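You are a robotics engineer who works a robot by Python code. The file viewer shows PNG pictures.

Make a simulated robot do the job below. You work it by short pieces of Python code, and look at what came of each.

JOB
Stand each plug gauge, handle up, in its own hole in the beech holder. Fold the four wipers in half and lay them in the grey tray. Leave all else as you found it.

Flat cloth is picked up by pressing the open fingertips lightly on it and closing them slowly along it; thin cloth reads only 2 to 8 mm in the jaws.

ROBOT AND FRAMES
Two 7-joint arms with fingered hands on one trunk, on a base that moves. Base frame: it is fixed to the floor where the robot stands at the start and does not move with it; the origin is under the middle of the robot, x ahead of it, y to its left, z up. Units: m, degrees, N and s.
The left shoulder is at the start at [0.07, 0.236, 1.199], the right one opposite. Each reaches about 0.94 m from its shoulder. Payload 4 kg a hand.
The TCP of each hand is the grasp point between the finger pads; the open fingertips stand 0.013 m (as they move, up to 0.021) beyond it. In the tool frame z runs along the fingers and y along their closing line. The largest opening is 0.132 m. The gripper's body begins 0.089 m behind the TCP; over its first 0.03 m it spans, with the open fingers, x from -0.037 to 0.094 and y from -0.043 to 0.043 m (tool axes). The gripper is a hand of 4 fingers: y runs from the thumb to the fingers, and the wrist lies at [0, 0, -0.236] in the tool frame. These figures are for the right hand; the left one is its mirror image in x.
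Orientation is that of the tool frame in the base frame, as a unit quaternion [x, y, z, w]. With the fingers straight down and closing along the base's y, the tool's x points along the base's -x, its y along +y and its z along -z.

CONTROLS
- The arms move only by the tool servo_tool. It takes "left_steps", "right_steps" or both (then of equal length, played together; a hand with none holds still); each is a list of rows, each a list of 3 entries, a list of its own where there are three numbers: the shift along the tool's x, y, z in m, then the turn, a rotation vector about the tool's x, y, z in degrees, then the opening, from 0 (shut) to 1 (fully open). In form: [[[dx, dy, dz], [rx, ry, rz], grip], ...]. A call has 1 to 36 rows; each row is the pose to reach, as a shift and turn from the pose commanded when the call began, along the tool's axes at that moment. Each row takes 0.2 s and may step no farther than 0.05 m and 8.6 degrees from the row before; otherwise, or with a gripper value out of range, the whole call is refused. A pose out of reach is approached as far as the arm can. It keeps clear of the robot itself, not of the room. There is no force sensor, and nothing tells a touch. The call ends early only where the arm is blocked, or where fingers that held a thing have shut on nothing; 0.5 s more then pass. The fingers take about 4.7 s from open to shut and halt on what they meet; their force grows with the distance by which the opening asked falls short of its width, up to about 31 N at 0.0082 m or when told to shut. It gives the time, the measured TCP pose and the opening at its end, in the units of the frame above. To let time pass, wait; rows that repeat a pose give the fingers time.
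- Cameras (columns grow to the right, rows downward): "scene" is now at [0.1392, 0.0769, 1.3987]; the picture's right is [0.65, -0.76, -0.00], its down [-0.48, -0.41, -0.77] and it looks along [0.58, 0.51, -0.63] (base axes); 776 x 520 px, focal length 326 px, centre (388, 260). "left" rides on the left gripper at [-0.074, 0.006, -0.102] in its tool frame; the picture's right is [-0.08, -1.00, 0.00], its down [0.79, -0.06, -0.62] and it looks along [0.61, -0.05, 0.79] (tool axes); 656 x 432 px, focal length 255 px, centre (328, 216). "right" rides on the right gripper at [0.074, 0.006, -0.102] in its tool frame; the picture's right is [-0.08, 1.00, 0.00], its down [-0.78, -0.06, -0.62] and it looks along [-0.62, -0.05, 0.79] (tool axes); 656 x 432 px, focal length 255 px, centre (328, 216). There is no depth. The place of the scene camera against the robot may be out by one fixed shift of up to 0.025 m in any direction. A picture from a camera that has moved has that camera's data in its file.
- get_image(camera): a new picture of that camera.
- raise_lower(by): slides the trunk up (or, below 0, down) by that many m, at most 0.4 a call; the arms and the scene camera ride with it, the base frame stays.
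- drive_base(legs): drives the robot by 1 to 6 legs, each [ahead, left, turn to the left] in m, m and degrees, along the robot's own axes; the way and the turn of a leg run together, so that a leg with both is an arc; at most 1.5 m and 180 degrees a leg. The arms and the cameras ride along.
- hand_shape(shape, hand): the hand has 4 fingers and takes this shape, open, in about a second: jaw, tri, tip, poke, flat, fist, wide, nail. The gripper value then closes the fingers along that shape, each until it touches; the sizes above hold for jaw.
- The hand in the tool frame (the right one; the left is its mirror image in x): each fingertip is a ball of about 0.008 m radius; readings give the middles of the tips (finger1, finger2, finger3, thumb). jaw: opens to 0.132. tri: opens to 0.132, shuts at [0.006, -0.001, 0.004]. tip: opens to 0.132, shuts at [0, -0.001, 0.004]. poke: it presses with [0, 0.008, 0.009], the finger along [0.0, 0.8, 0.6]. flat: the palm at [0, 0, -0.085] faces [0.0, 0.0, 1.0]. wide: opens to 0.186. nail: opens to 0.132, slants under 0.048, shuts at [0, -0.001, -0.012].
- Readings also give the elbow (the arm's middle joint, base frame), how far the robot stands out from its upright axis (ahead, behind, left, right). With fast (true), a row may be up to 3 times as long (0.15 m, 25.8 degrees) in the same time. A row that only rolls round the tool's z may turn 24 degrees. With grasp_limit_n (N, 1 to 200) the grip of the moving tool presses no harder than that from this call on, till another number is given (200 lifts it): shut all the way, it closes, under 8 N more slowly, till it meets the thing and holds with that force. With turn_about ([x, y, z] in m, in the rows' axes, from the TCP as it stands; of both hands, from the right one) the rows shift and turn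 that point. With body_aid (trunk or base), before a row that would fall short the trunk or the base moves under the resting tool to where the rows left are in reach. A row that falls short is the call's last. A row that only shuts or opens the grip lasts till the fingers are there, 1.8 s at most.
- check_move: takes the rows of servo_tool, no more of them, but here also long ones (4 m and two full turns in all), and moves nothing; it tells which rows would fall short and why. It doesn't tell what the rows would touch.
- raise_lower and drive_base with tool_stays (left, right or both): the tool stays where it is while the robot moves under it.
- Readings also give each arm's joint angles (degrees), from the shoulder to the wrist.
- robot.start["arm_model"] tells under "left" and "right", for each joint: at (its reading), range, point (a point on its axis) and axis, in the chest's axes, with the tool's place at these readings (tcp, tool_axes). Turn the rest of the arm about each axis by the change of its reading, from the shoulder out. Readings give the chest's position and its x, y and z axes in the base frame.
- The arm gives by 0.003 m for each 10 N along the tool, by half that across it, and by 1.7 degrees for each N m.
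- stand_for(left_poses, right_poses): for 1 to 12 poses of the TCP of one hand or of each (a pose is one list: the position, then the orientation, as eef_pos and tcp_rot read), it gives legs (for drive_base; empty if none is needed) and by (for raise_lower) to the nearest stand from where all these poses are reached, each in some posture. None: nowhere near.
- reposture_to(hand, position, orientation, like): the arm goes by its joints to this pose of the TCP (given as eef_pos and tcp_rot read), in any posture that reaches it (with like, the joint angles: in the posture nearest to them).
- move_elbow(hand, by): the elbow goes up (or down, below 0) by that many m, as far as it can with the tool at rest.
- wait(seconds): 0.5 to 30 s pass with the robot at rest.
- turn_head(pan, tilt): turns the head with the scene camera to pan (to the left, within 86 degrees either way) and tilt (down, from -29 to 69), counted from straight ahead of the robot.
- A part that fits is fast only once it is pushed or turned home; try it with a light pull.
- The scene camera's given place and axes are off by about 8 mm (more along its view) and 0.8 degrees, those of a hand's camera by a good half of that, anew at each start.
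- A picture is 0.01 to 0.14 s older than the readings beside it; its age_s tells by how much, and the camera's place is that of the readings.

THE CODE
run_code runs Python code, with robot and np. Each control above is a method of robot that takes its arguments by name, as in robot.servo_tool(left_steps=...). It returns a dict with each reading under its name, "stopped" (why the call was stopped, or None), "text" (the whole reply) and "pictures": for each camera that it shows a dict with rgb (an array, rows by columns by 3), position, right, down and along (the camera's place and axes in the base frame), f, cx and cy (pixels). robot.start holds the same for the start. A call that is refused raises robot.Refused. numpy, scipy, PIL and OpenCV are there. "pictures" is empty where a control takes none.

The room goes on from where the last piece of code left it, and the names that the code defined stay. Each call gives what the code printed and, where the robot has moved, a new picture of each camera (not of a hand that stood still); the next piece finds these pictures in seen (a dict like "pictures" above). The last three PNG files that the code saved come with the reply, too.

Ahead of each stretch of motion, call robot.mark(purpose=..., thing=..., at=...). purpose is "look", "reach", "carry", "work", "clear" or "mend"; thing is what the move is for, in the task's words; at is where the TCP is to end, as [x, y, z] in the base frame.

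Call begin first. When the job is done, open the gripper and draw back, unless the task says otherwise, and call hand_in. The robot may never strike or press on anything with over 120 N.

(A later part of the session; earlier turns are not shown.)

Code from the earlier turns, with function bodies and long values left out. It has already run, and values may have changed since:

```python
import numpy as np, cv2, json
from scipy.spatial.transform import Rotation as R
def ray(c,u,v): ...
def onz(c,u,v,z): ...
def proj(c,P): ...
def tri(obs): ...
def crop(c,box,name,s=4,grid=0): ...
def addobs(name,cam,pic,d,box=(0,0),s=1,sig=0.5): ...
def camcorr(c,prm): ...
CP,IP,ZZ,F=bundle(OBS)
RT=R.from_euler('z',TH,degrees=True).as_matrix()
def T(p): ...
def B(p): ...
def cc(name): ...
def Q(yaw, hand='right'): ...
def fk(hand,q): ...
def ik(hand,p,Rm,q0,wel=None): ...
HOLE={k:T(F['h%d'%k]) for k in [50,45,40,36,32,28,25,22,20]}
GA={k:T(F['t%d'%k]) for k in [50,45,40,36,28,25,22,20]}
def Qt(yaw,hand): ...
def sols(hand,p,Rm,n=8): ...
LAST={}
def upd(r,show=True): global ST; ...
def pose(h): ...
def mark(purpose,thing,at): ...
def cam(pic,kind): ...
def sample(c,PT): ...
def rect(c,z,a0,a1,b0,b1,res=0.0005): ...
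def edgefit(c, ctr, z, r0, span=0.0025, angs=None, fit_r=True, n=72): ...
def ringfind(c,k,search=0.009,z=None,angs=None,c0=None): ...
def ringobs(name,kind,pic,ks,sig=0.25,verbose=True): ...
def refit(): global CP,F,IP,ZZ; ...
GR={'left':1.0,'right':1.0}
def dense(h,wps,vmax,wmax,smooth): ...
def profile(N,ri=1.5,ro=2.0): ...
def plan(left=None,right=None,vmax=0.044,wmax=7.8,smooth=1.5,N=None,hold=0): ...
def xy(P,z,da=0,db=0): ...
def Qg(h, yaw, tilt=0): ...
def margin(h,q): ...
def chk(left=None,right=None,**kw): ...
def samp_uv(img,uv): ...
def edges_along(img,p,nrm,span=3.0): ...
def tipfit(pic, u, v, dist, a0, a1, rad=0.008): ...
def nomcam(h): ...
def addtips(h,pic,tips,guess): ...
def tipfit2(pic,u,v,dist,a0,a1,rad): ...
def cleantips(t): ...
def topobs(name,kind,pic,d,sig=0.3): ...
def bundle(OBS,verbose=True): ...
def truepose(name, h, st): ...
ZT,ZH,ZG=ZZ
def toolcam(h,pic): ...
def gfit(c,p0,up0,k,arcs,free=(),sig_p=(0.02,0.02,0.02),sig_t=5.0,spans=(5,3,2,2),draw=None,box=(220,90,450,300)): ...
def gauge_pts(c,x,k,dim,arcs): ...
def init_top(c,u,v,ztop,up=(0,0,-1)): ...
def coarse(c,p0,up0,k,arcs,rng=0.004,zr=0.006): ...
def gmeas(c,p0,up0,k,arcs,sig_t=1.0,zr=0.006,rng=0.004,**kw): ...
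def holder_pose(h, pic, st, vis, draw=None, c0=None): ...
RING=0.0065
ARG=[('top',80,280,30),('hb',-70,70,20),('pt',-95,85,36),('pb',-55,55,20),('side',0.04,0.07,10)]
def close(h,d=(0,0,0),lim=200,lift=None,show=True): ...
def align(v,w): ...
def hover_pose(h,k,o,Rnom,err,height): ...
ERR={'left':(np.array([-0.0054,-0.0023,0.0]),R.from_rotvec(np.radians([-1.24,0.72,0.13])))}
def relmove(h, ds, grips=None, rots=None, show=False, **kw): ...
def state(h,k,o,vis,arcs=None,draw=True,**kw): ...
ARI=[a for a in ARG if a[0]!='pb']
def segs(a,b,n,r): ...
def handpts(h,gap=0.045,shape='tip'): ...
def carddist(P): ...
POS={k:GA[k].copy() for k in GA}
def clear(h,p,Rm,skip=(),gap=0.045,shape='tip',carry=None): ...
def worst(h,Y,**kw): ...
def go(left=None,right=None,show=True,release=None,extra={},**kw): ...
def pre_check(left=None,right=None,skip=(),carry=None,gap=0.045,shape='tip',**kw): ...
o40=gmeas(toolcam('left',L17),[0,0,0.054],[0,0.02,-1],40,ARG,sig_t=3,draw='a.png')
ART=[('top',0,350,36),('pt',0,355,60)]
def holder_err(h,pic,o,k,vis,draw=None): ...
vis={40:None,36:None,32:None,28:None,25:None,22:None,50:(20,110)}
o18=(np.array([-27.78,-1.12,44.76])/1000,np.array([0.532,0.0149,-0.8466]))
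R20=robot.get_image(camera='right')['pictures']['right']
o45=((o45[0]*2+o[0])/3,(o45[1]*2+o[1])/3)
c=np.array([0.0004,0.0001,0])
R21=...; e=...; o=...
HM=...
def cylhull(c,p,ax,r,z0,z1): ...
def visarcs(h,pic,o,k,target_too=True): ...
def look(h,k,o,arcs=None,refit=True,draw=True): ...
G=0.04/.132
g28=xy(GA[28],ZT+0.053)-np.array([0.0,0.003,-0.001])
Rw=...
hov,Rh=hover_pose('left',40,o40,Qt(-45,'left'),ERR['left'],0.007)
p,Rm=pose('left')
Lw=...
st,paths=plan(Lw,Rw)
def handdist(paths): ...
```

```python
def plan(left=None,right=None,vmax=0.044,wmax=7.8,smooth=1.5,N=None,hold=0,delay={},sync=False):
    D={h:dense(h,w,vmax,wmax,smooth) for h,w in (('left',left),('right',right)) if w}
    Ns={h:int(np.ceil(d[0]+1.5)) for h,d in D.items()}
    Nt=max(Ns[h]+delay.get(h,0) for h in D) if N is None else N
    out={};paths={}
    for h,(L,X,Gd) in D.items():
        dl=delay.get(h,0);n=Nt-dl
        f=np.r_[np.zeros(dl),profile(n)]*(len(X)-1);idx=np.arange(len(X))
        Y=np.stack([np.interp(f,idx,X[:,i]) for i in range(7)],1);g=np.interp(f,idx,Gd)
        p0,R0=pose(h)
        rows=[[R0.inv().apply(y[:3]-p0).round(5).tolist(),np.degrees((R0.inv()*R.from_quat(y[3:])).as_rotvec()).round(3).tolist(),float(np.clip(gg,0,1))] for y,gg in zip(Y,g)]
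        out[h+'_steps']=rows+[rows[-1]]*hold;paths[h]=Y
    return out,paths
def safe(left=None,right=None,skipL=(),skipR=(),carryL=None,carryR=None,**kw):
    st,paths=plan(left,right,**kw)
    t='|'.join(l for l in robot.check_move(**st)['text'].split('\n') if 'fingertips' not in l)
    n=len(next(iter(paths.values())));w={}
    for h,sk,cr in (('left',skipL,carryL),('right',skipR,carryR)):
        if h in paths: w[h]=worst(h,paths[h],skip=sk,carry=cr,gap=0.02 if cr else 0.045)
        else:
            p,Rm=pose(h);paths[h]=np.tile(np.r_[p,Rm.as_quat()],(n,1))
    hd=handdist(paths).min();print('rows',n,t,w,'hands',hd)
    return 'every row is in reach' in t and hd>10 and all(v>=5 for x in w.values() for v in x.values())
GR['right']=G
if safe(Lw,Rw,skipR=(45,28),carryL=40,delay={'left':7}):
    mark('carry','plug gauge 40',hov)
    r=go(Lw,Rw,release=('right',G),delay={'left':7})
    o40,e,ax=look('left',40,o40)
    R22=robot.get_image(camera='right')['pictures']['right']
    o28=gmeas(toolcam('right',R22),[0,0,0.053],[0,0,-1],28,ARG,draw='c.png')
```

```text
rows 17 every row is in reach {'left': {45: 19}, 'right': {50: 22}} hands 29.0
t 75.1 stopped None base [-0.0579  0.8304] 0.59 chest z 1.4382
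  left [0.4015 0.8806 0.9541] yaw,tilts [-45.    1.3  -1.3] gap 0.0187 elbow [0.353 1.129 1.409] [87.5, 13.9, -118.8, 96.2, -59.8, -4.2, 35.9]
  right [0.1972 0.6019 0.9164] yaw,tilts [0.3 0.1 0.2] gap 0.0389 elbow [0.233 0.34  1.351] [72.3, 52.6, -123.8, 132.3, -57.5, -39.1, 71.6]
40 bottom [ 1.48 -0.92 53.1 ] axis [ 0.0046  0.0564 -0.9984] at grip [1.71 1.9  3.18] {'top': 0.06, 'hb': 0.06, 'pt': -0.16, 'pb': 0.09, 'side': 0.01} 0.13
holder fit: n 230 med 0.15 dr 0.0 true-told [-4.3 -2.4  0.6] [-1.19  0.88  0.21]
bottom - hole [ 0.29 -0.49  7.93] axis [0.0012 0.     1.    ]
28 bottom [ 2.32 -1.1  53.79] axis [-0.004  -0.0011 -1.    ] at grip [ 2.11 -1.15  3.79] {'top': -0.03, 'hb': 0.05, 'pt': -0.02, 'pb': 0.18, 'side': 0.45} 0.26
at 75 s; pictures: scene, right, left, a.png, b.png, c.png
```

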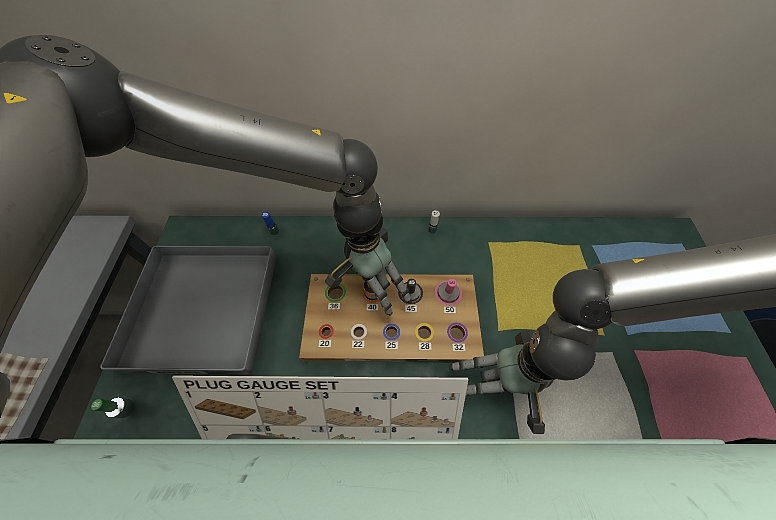

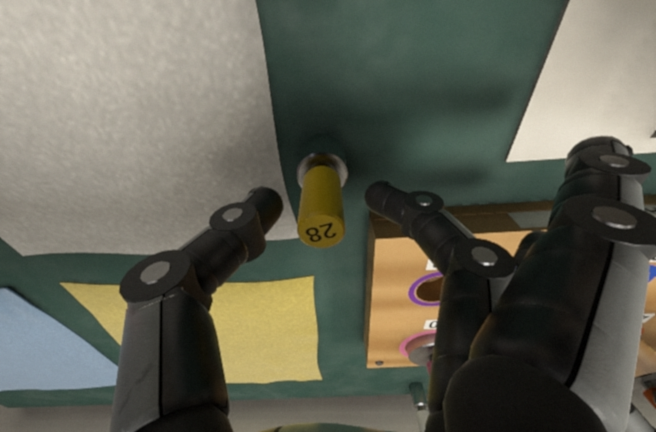

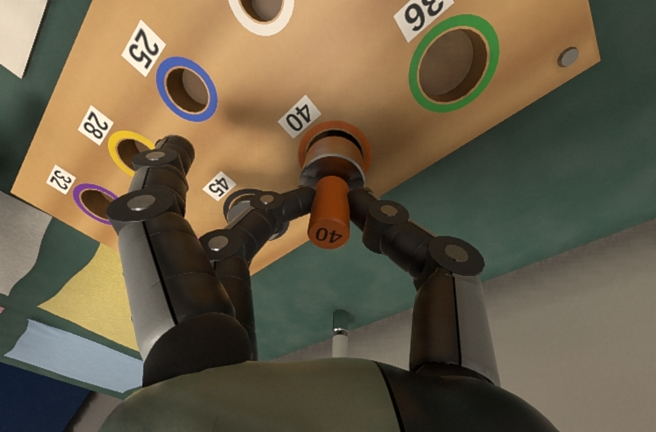

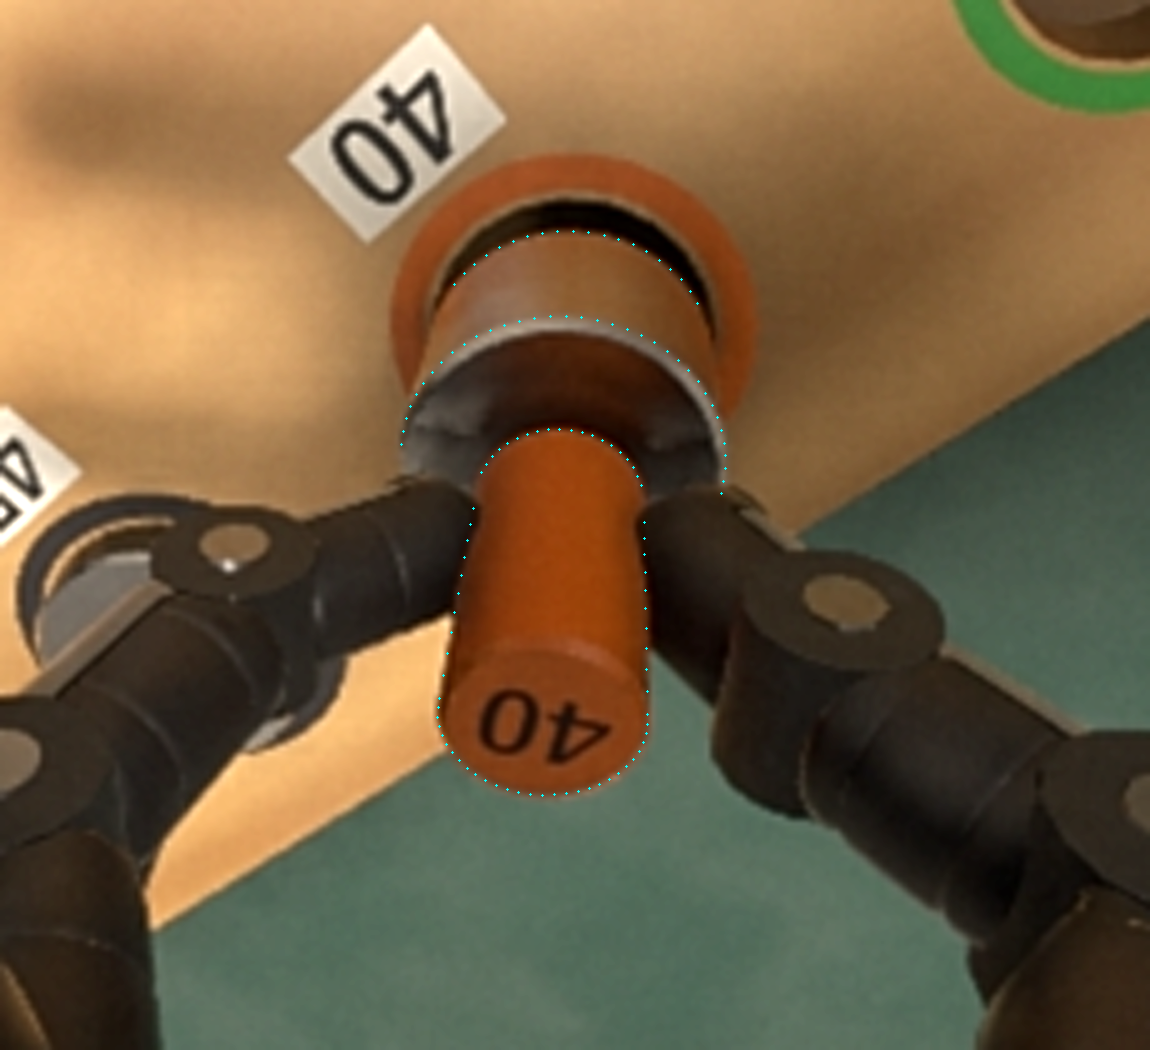

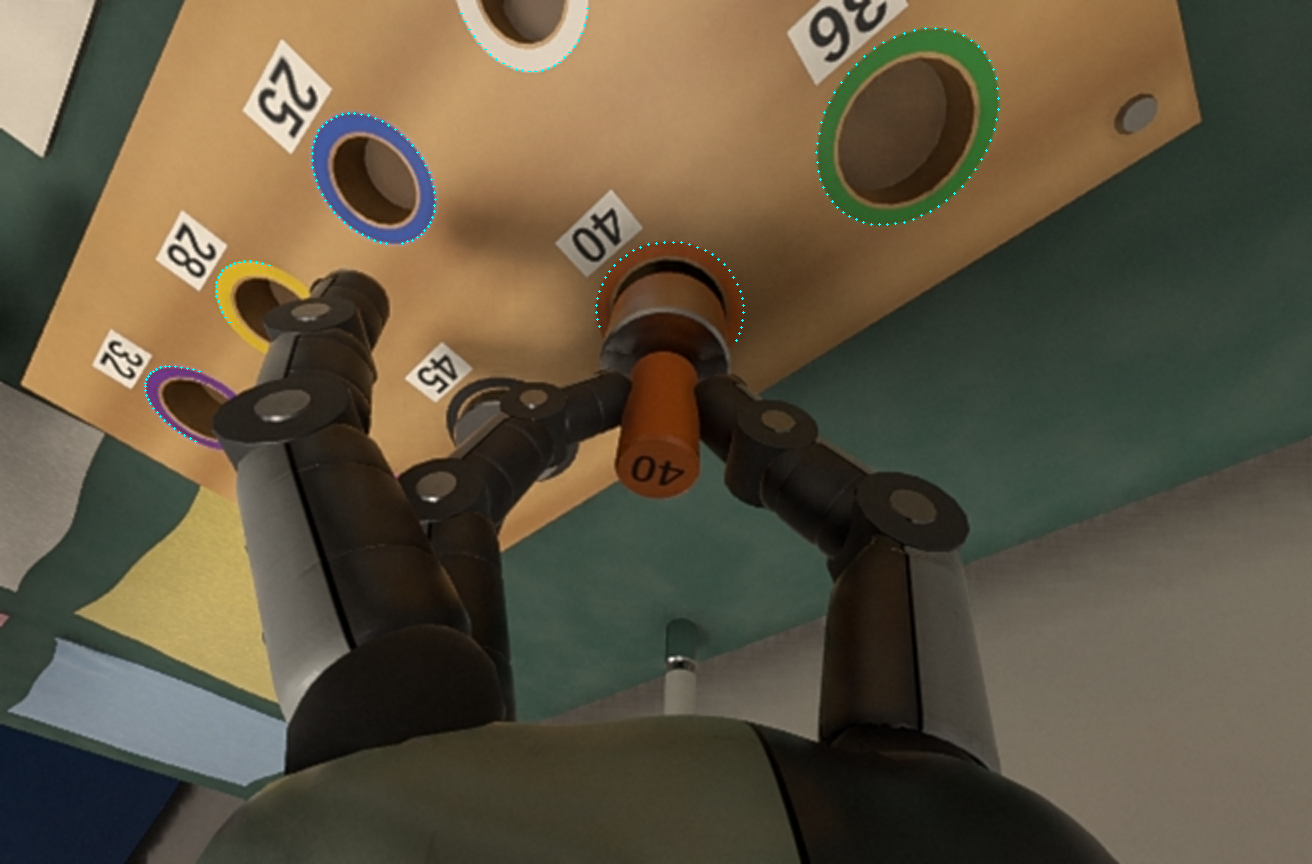

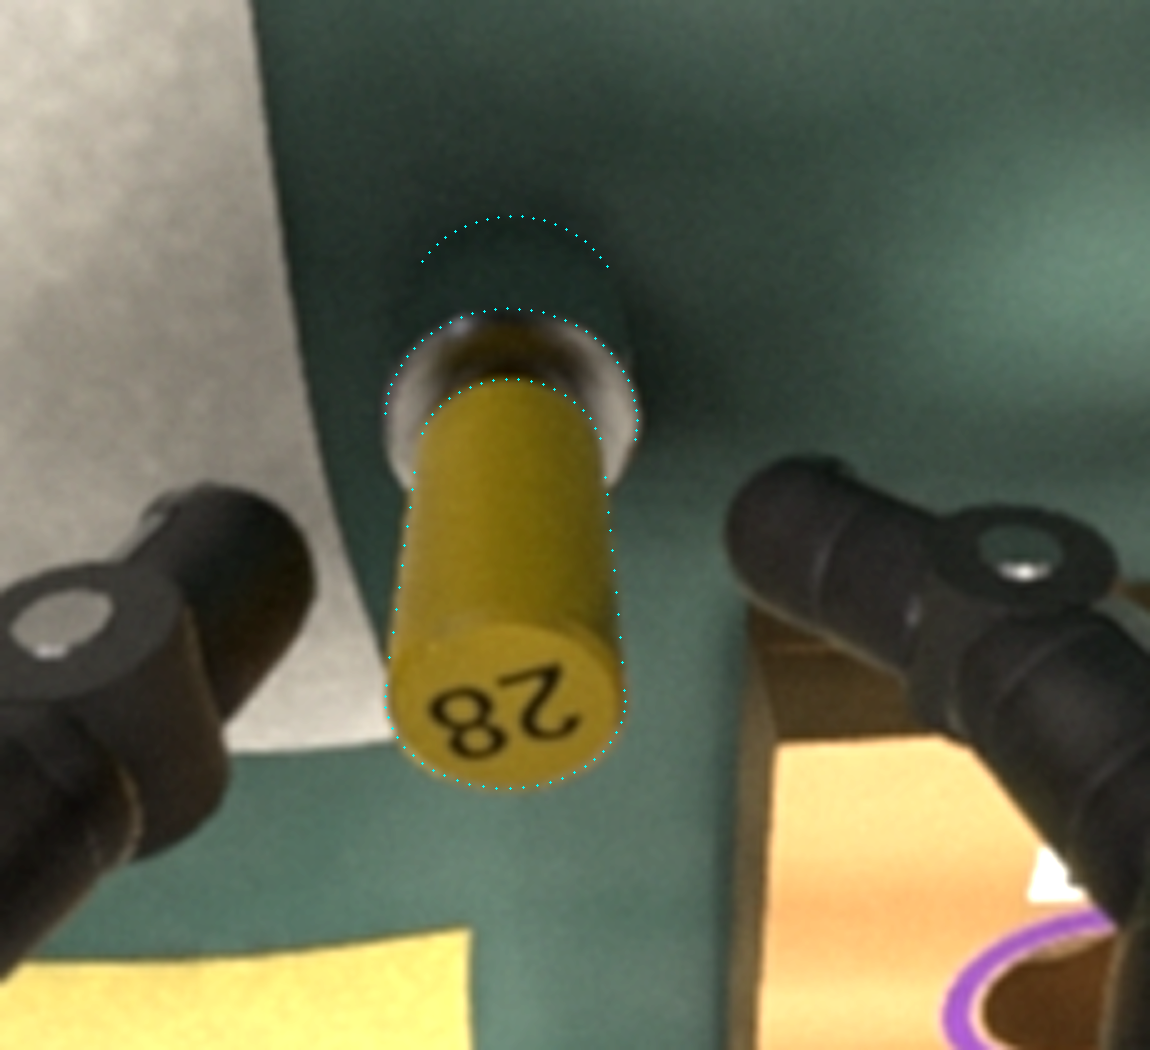

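```python
def insert(h,k,o,e):
    p,Rm=pose(h);c=np.array([-e[0],-e[1],0]);D=e[2]+0.005
    mark('carry','plug gauge %d'%k,p+c-[0,0,e[2]+0.021])
    zs=[e[2]*0.4,e[2]*0.8,e[2]+0.0015,D]
    relmove(h,[c*f-[0,0,z] for f,z in zip((0.8,1,1,1),zs)])
    pic=robot.get_image(camera=h)['pictures'][h]
    on=gmeas(toolcam(h,pic),o[0],o[1],k,ARI,sig_t=3)
    o2,e2,ax=look(h,k,o,ARI,refit=False)
    top0=proj(toolcam(h,pic),o[0]+o[1]*0.074);top1=proj(toolcam(h,pic),on[0]+on[1]*0.074);print('top moved px',top1-top0)
    if e2[2]>-0.0035 or np.linalg.norm(top1-top0)>2.0:
        print('NOT IN');return False
    dz=0.0212+e2[2];c=np.array([-e2[0],-e2[1],0])*0.6
    relmove(h,[c-[0,0,dz*f] for f in (0.25,0.55,0.82,1)],show=True)
    o2,e2,ax=look(h,k,o,ARI,refit=False)
    if e2[2]<-0.018: POS[k]=xy(HOLE[k],ZH+0.055)
    return e2[2]<-0.018
print(insert('left',40,o40,e))
```

```text
40 bottom [ 1.72 -1.2  52.44] axis [-0.0093  0.0612 -0.9981] at grip [1.25 1.85 2.53] {'top': 0.02, 'hb': 0.09, 'pt': -0.15, 'side': -0.12} 0.16
40 bottom [ 1.67 -1.13 52.52] axis [-0.0074  0.0602 -0.9982] at grip [1.3  1.88 2.61] {'top': 0.04, 'hb': 0.09, 'pt': -0.12, 'side': 0.0} 0.15
holder fit: n 230 med 0.45 dr 0.0 true-told [-4.3 -2.4  0.6] [-1.19  0.88  0.21]
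bottom - hole [-0.19 -0.12 -5.16] axis [0.0021 0.0018 1.    ]
top moved px [-0.0165 -0.3474]
t 77.3 stopped None base [-0.0579  0.8304] 0.59 chest z 1.4383
  left [0.4018 0.8813 0.9258] yaw,tilts [-45.    1.2  -1.3] gap 0.0187 elbow [0.352 1.124 1.389] [84.4, 13.0, -120.2, 92.7, -57.7, -5.5, 33.5]
  right [0.1969 0.6018 0.9165] yaw,tilts [0.3 0.1 0.2] gap 0.0389 elbow [0.233 0.34  1.351] [72.3, 52.6, -123.8, 132.3, -57.5, -39.1, 71.6]
40 bottom [ 1.07 -0.78 51.85] axis [ 0.      0.0566 -0.9984] at grip [1.07 2.05 1.93] {'top': -0.01, 'hb': 0.05, 'pt': -0.0, 'side': -0.03} 0.12
holder fit: n 224 med 0.24 dr 0.0 true-told [-4.3 -2.4  0.6] [-1.19  0.88  0.21]
bottom - hole [  0.69   0.12 -20.37] axis [-0.0006  0.0009  1.    ]
True
at 77 s; pictures: scene, left, a.png, b.png
```

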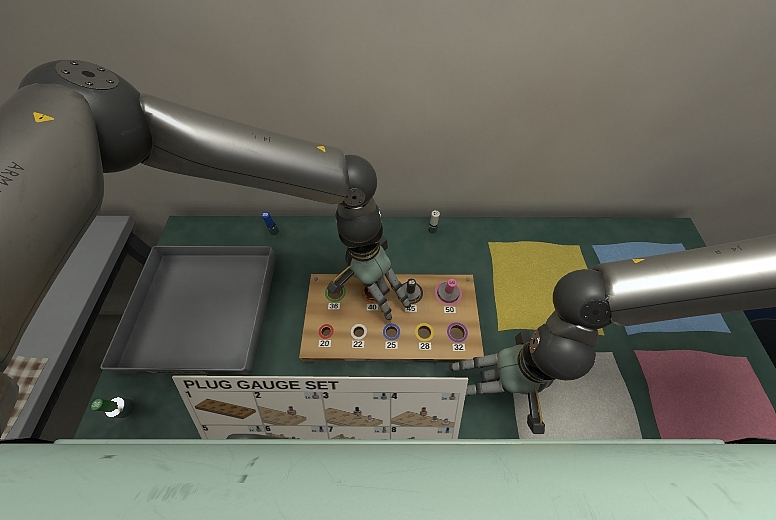

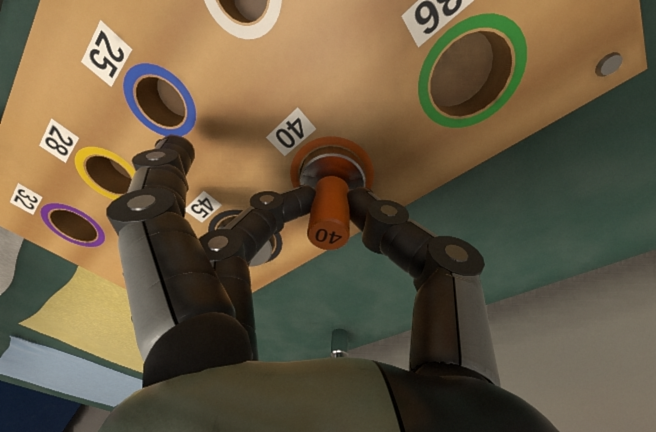

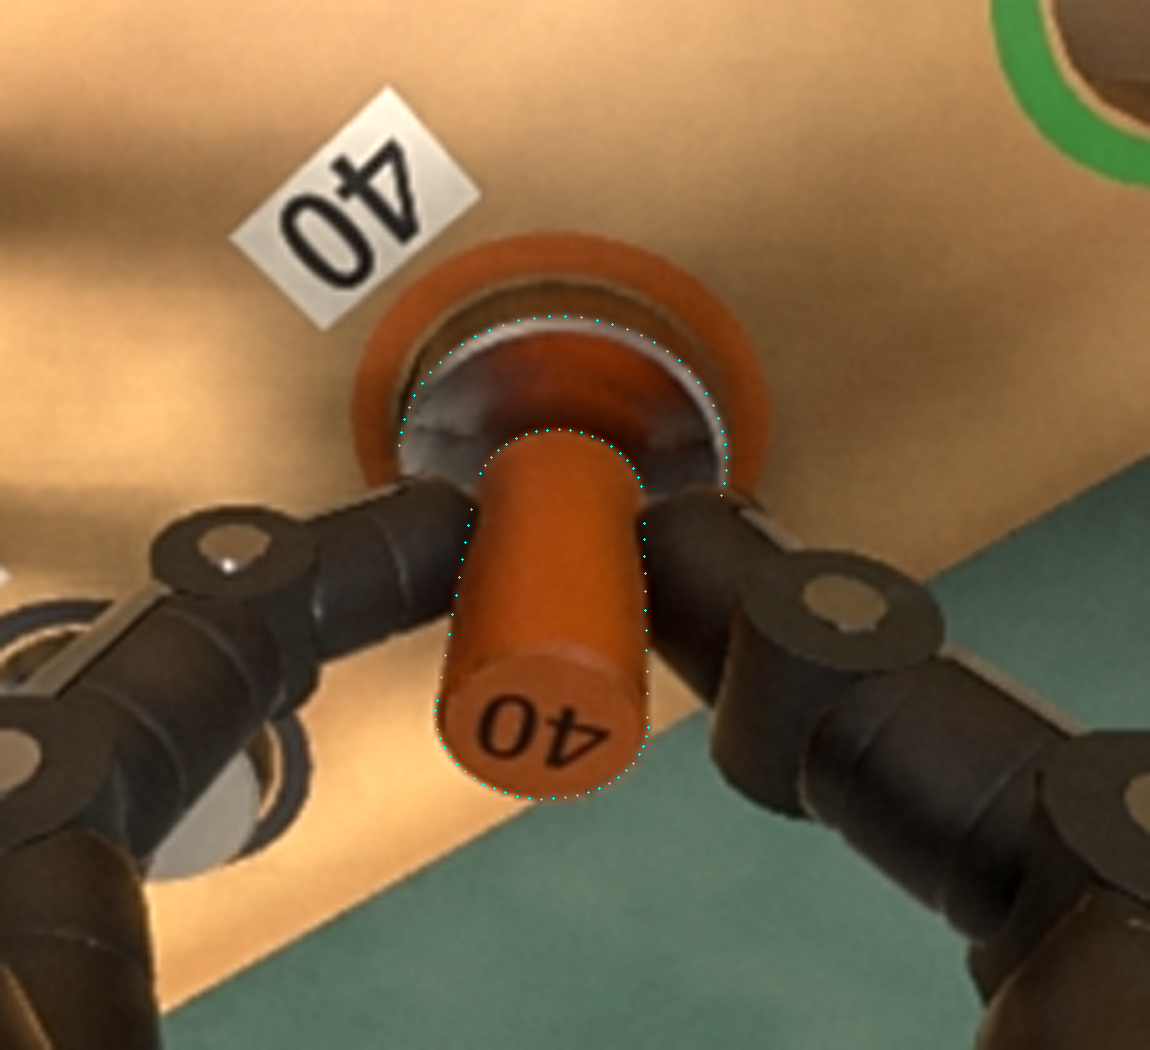

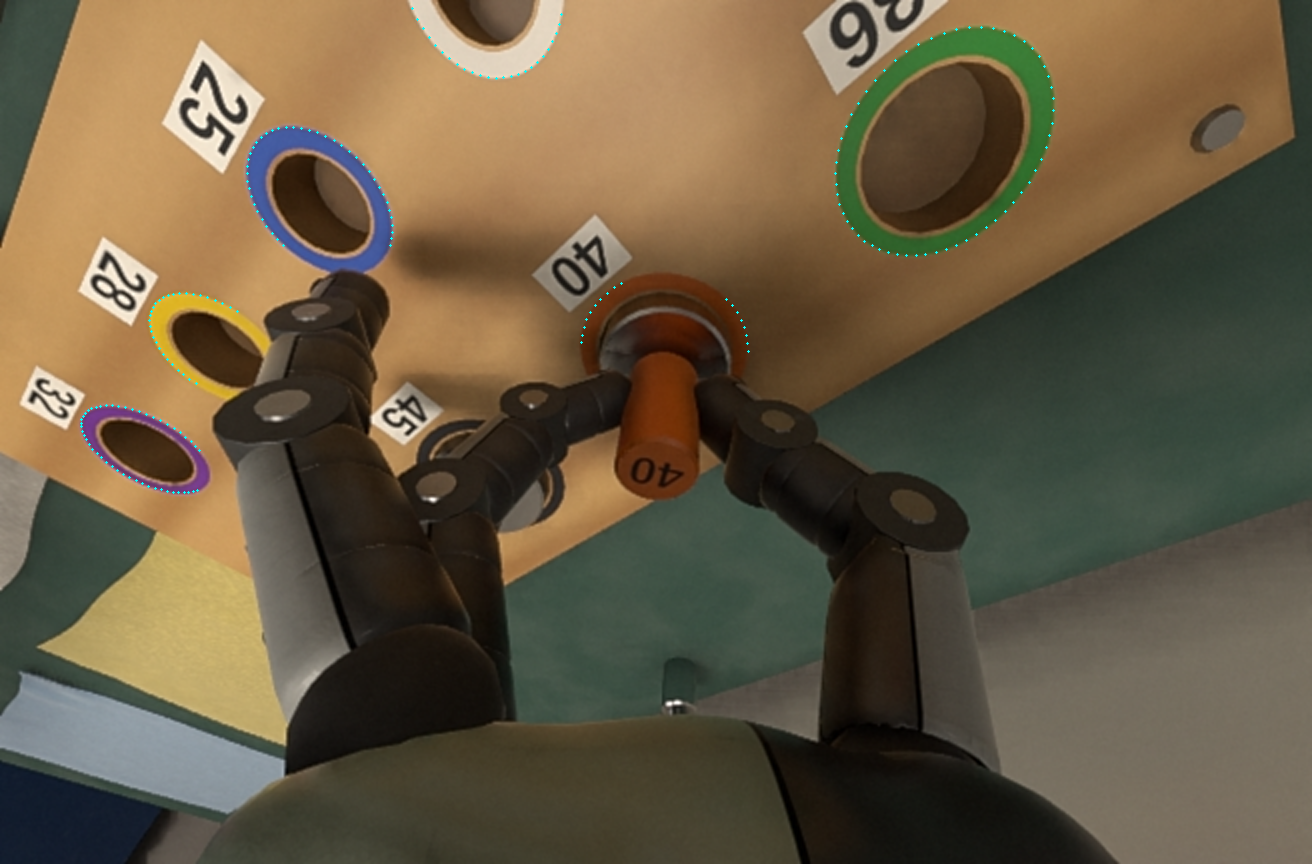

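```python
import scipy.optimize as so
def least_squares(f,x0,**kw):
    x0=np.array(x0,float)
    if 'bounds' in kw: return so.least_squares(f,x0,**kw)
    s=so.least_squares(lambda d:f(x0+d),np.zeros_like(x0),**kw);s.x=x0+s.x;return s
NEUT={'left':np.array([0.0006,-0.0003]),'right':np.array([-0.0003,-0.0005])}
def centre(h,o):
    t=(0.003-o[0][2])/o[1][2];g=o[0]+o[1]*t   # handle axis at the tips' height
    return np.r_[g[:2]-NEUT[h],0]
def go2(left=None,right=None,release=None,pick=None,delay=None,show=True,**kw):
    delay=dict(delay or {})
    if release: GR[release[0]]=release[1]
    if pick: delay[pick[0]]=delay.get(pick[0],0)+8;g0=GR[pick[0]];GR[pick[0]]=0.0
    st,paths=plan(left,right,delay=delay,**kw)
    if pick:
        rows=st[pick[0]+'_steps'];n=len(rows)
        for i,rw in enumerate(rows):
            f=1.0 if i<delay[pick[0]] else (n-1-i)/(n-delay[pick[0]])
            rows[i]=[(np.array(rw[0])+pick[1]*f).tolist(),rw[1],min(g0,0.03/.132) if i<2 else 0.0]
    if release:
        for k in st: st[k]=[[[0,0,0],[0,0,0],g0 if pick and k[:-6]==pick[0] else GR[k[:-6]]]]+st[k]
    r=robot.servo_tool(**st)
    for h in ['left','right']:
        if h+'_steps' in st: GR[h]=st[h+'_steps'][-1][2]
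    return upd(r,show)
p,Rm=pose('left')
g=xy(GA[36],ZT+0.054)-np.array([-0.003,-0.002,0.0])
Lw=[(p+[0,0,0.05],None,G,0.035),([0.33,1.16,0.995],Qt(-45,'left'),None),(g+[0.03,-0.02,0.07],None,None),(g+[0,0,0.035],None,None),(g,None,None,0.025)]
p,Rm=pose('right');wait28=np.array([0.30,0.51,0.975])
Rw=[(p+[0.002,-0.002,0.035],None,0.0,0.025),(wait28,None,0.0)]
GR['left']=G
if safe(Lw,Rw,skipL=(40,36),skipR=(28,),carryR=28,delay={'right':8}):
    mark('reach','plug gauge 36',g)
    r=go2(Lw,Rw,release=('left',G),pick=('right',centre('right',o28)));del POS[28]
    o36=gmeas(toolcam('left',robot.get_image(camera='left')['pictures']['left']),[0,0,0.054],[0,0.02,-1],36,ARG,draw='a.png')
    o28=gmeas(toolcam('right',robot.get_image(camera='right')['pictures']['right']),[0,0,0.053],[0,0.02,-1],28,ARG,sig_t=3,draw='c.png')
```

```text
rows 18 every row is in reach {'left': {45: 21}, 'right': {}} hands 140.0
t 83.3 stopped None base [-0.0579  0.8304] 0.59 chest z 1.4377
  left [0.1475 1.3816 0.9137] yaw,tilts [-44.8   0.1   0.1] gap 0.0397 elbow [-0.052  1.412  1.427] [81.7, 103.6, -128.1, 110.3, -45.1, -12.7, -44.5]
  right [0.2999 0.5099 0.9743] yaw,tilts [ 0.4  0.2 -0.1] gap 0.0154 elbow [0.175 0.288 1.414] [86.6, 67.7, -118.5, 124.2, -63.7, -18.3, 52.8]
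36 bottom [ 0.66  3.5  54.  ] axis [ 0.0163  0.0097 -0.9998] at grip [1.48 3.99 4.01] {'top': 0.12, 'hb': -0.09, 'pt': -0.16, 'pb': 0.07, 'side': 0.12} 0.18
28 bottom [ 0.19 -2.68 61.28] axis [-0.0111  0.047  -0.9988] at grip [-0.37 -0.33 11.34] {'top': 0.01, 'hb': 0.19, 'pt': -0.0, 'pb': 0.06, 'side': 0.08} 0.19
at 83 s; pictures: scene, right, left, a.png, c.png
```

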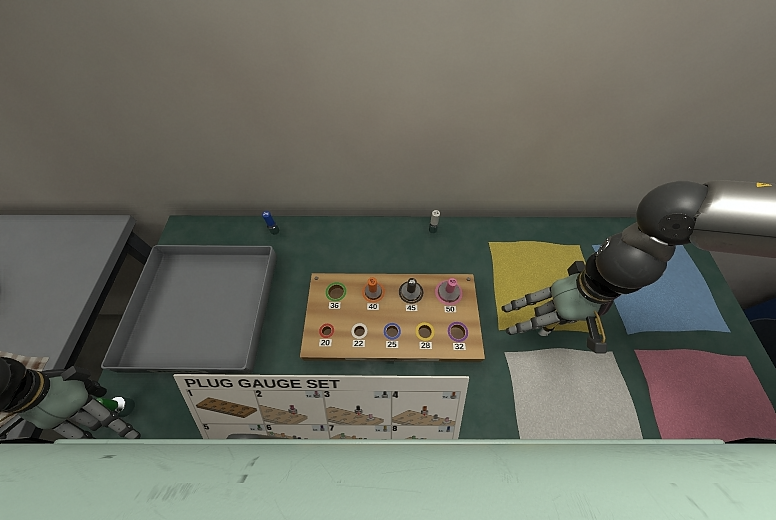

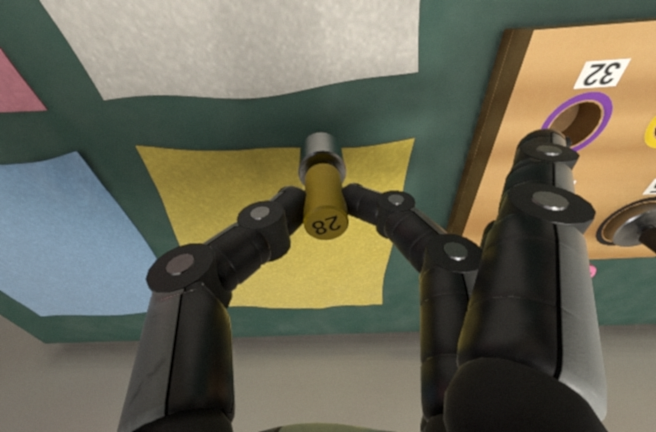

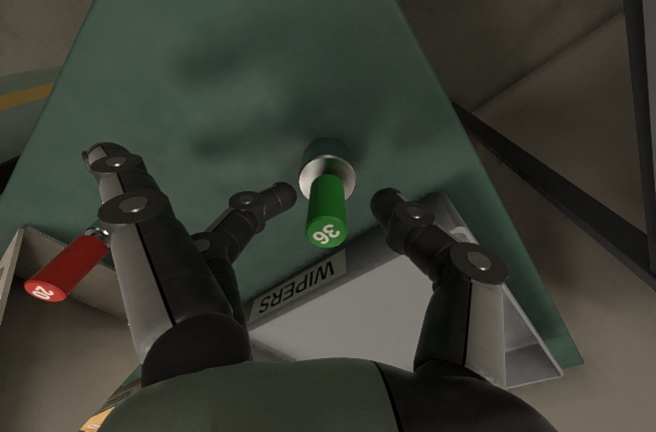

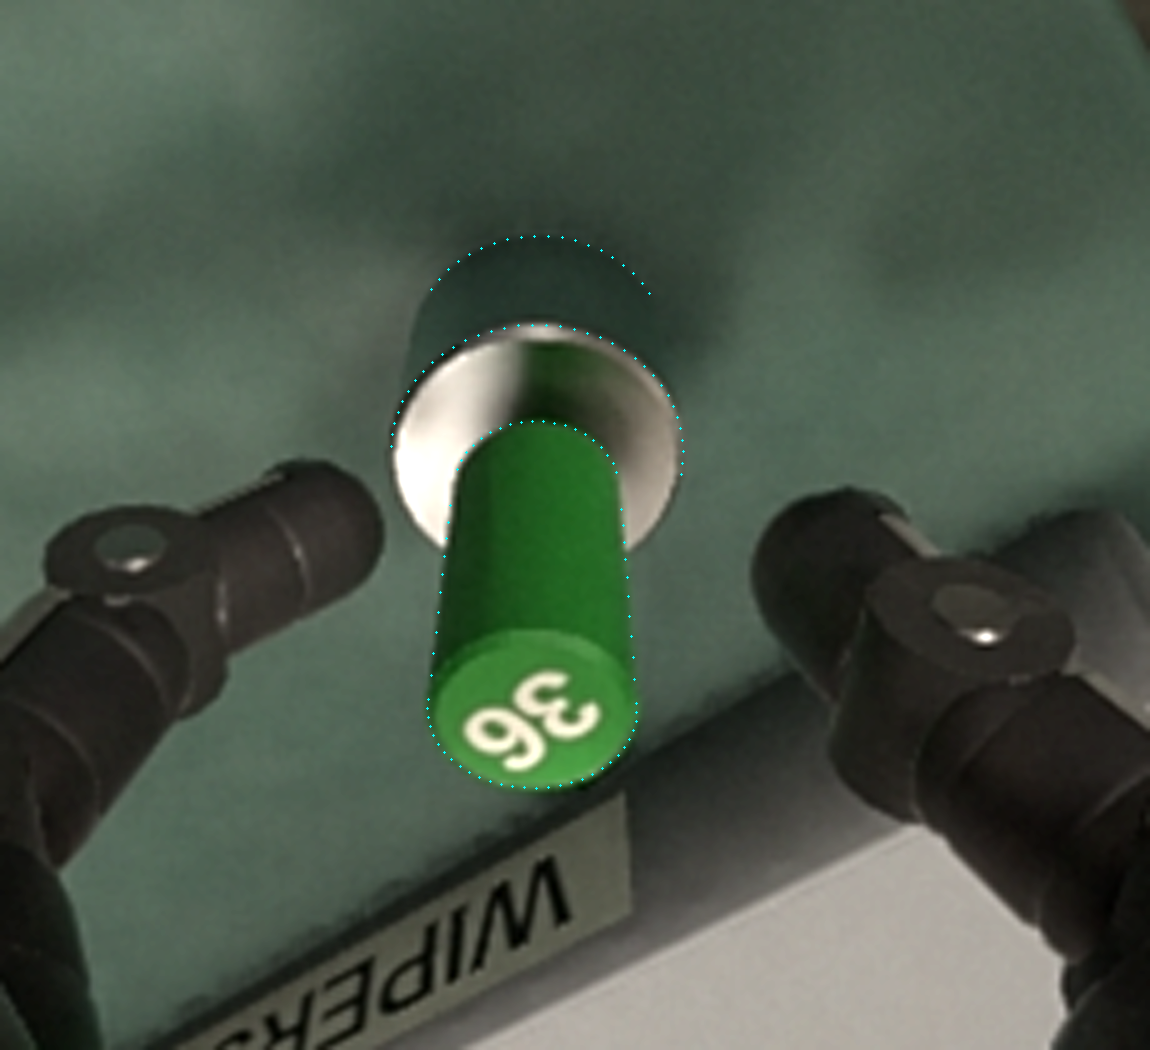

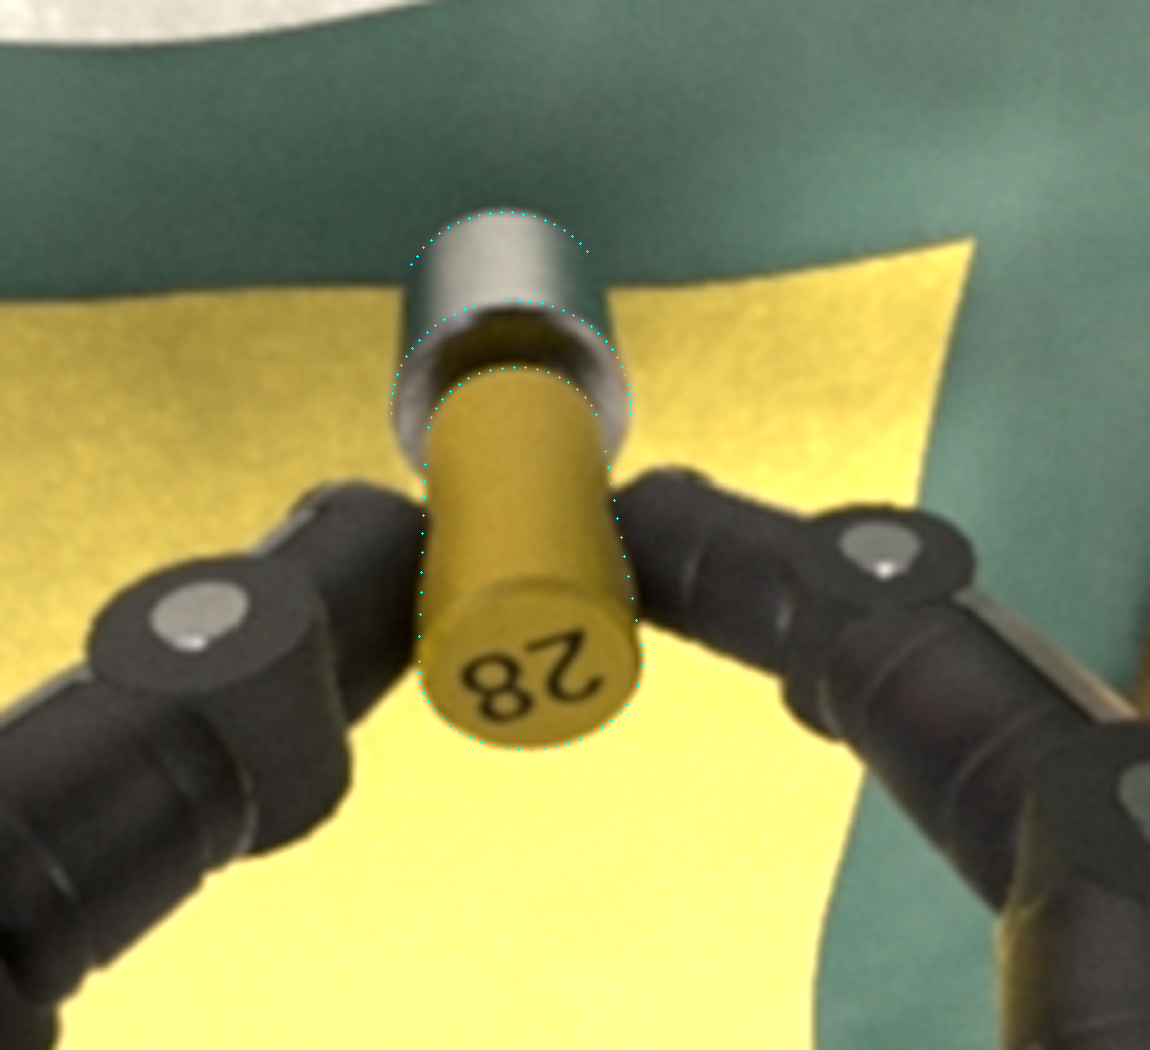

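```python
def pickcarry(h,k,d,W,**kw):
    g0=GR[h];GR[h]=0.0
    st,paths=plan(**{h:W},**kw);rows=st[h+'_steps'];n=len(rows)
    rows=[[(np.array(rw[0])+d*(n-1-i)/n).tolist(),rw[1],0.0] for i,rw in enumerate(rows)]
    z=[0,0,0];d=list(map(float,d))
    rows=[[d,z,min(g0,0.028/.132)],[d,z,0.0],[d,z,0.0]]+rows
    r=robot.servo_tool(**{h+'_steps':rows});POS.pop(k,None);return upd(r)
OEXP=(np.array([0.0006,-0.002,0.054]),np.array([0.003,0.05,-1]))
hov,Rh=hover_pose('left',36,OEXP,Qt(-45,'left'),ERR['left'],0.008)
p,Rm=pose('left')
W=[(p+[0.003,-0.002,0.03],None,0.0,0.022),([0.20,1.35,0.99],None,None),([0.34,1.15,1.0],Rh,None),(hov+[-0.003,0.03,0.03],None,None),(hov,None,None,0.025)]
g0=GR['left'];GR['left']=0.0;ok=safe(W,skipL=(36,),carryL=36);GR['left']=g0
if ok:
    mark('carry','plug gauge 36',hov)
    pickcarry('left',36,centre('left',o36),W)
    o36,e,ax=look('left',36,OEXP)
```

```text
rows 16 every row is in reach {'left': {40: 22}} hands 252.0
t 89.2 stopped None base [-0.0579  0.8304] 0.59 chest z 1.4391
  left [0.3988 0.9669 0.9566] yaw,tilts [-45.2   0.8  -1.1] gap 0.0157 elbow [0.317 1.224 1.373] [79.4, 30.8, -107.0, 102.0, -68.9, -12.5, 24.2]
  right [0.3007 0.5086 0.9736] yaw,tilts [0.4 0.2 0. ] gap 0.0154 elbow [0.174 0.288 1.415] [86.5, 67.8, -118.6, 124.4, -63.5, -18.6, 52.8]
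36 bottom [-0.32 -1.92 53.82] axis [ 0.0276  0.0472 -0.9985] at grip [1.06 0.44 3.9 ] {'top': 0.07, 'hb': 0.12, 'pt': -0.2, 'pb': 0.05, 'side': -0.11} 0.16
holder fit: n 228 med 0.14 dr 0.01 true-told [-3.  -1.7  0.1] [-1.08  0.91  0.32]
bottom - hole [-0.81  0.58  9.23] axis [ 0.0164 -0.0143  0.9998]
at 89 s; pictures: scene, left, a.png, b.png
```

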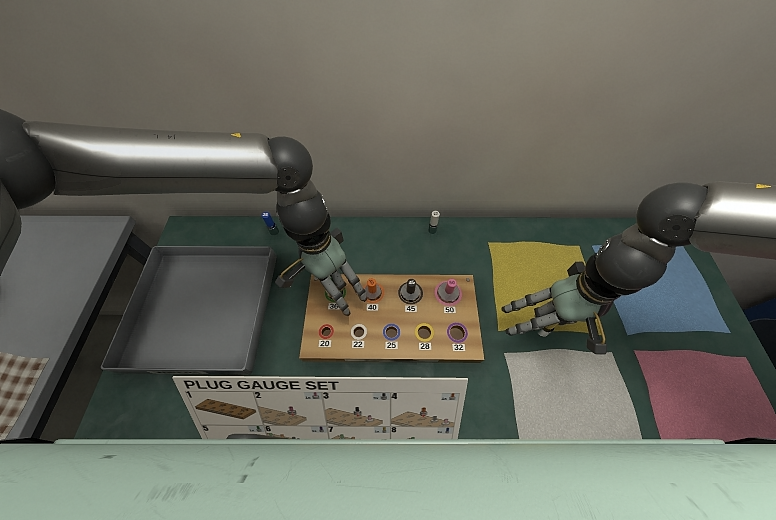

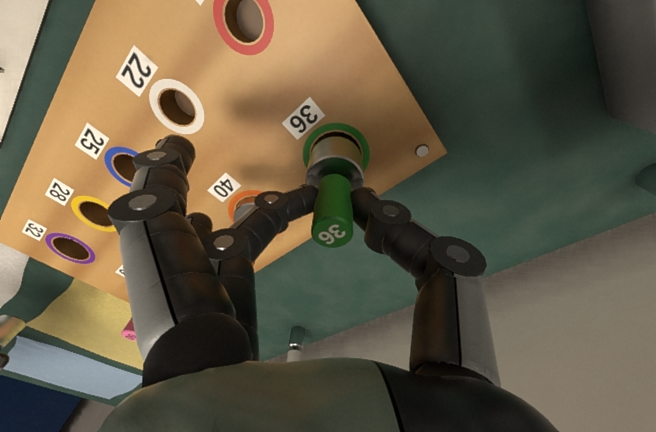

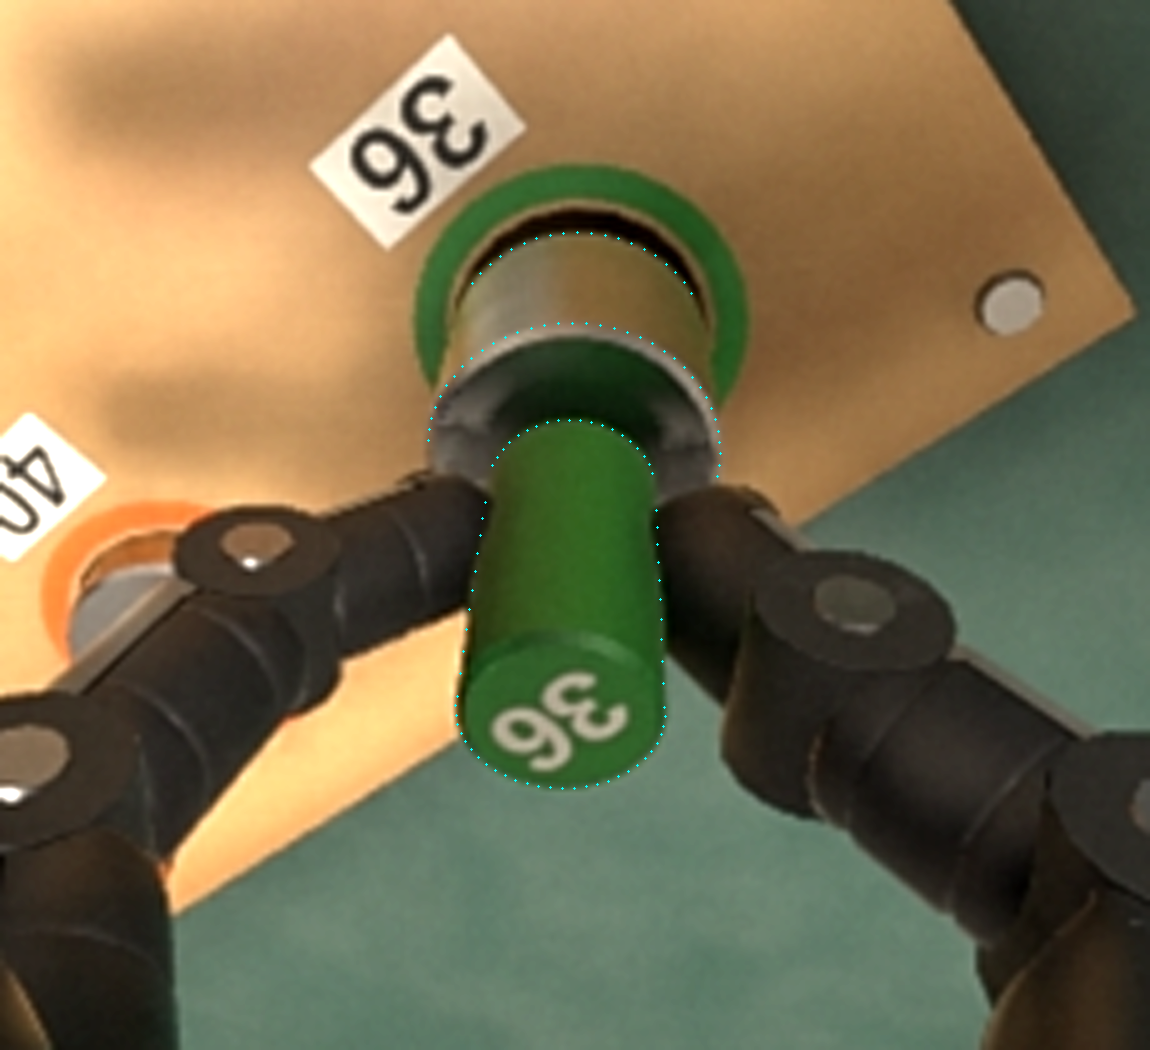

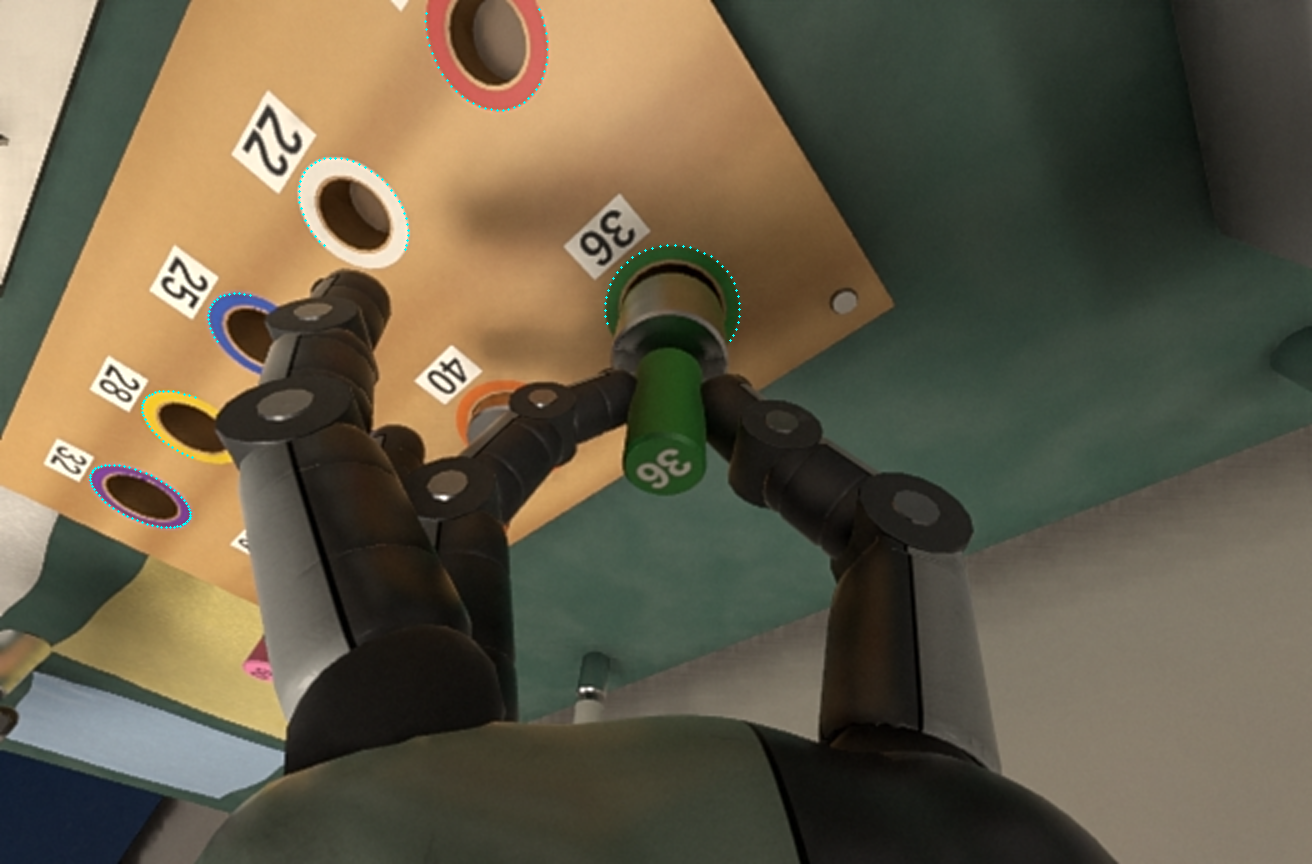

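```python
def insert(h,k,o,e,ax):
    p,Rm=pose(h);Rc=R.from_rotvec(align(ax,np.array([0,0,1.])).as_rotvec()*0.75)
    v=-(ERR[h][1]*Rm).apply(o[0]);c=np.array([-e[0],-e[1],0])+Rc.apply(v)-v;D=e[2]+0.005
    mark('carry','plug gauge %d'%k,p+c-[0,0,e[2]+0.021])
    zs=[e[2]*0.35,e[2]*0.65,e[2]*0.85,e[2]+0.0015,D];fs=(0.6,1,1,1,1)
    relmove(h,[c*f-[0,0,z] for f,z in zip(fs,zs)],rots=[R.from_rotvec(Rc.as_rotvec()*f) for f in fs])
    pic=robot.get_image(camera=h)['pictures'][h]
    on=gmeas(toolcam(h,pic),o[0],o[1],k,ARI,sig_t=3)
    o2,e2,ax=look(h,k,o,ARI,refit=False)
    top0=proj(toolcam(h,pic),o[0]+o[1]*0.074);top1=proj(toolcam(h,pic),on[0]+on[1]*0.074);print('top moved px',top1-top0)
    if e2[2]>-0.0035 or np.linalg.norm(top1-top0)>2.0:
        print('NOT IN');return False
    dz=0.021+e2[2];c=np.array([-e2[0],-e2[1],0])*0.6
    relmove(h,[c-[0,0,dz*f] for f in (0.25,0.55,0.82,1)],show=True)
    o2,e2,ax=look(h,k,o,ARI,refit=False)
    if e2[2]<-0.018: POS[k]=xy(HOLE[k],ZH+0.055)
    return e2[2]<-0.018
print(insert('left',36,o36,e,ax))
```

```text
36 bottom [-0.13 -1.71 53.41] axis [ 0.0167  0.0446 -0.9989] at grip [0.71 0.52 3.47] {'top': -0.0, 'hb': 0.09, 'pt': -0.13, 'side': -0.05} 0.16
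36 bottom [-0.12 -1.75 53.36] axis [ 0.016   0.0453 -0.9988] at grip [0.68 0.51 3.42] {'top': 0.01, 'hb': 0.12, 'pt': -0.09, 'side': -0.03} 0.16
holder fit: n 238 med 0.13 dr 0.04 true-told [-2.9 -1.9 -0. ] [-1.16  1.04  0.3 ]
bottom - hole [ 0.25  0.49 -5.14] axis [ 0.0105 -0.0067  0.9999]
top moved px [ 0.0725 -0.3367]
t 91.8 stopped None base [-0.0579  0.8304] 0.59 chest z 1.4384
  left [0.3991 0.9674 0.9271] yaw,tilts [-45.2   0.4  -1.6] gap 0.0155 elbow [0.315 1.22  1.359] [77.3, 30.0, -109.4, 99.2, -64.6, -14.1, 21.7]
  right [0.3006 0.5087 0.9736] yaw,tilts [0.4 0.1 0. ] gap 0.0152 elbow [0.174 0.288 1.414] [86.6, 67.8, -118.6, 124.5, -63.6, -18.5, 52.8]
36 bottom [ 0.12 -1.94 52.72] axis [ 0.0011  0.0482 -0.9988] at grip [0.17 0.47 2.78] {'top': -0.07, 'hb': 0.0, 'pt': 0.01, 'side': -0.07} 0.12
holder fit: n 241 med 0.14 dr 0.06 true-told [-3.3 -2.1 -0.1] [-1.07  1.06  0.3 ]
bottom - hole [ -0.54   0.22 -20.47] axis [ 0.0117 -0.0065  0.9999]
True
at 92 s; pictures: scene, left, a.png, b.png
```

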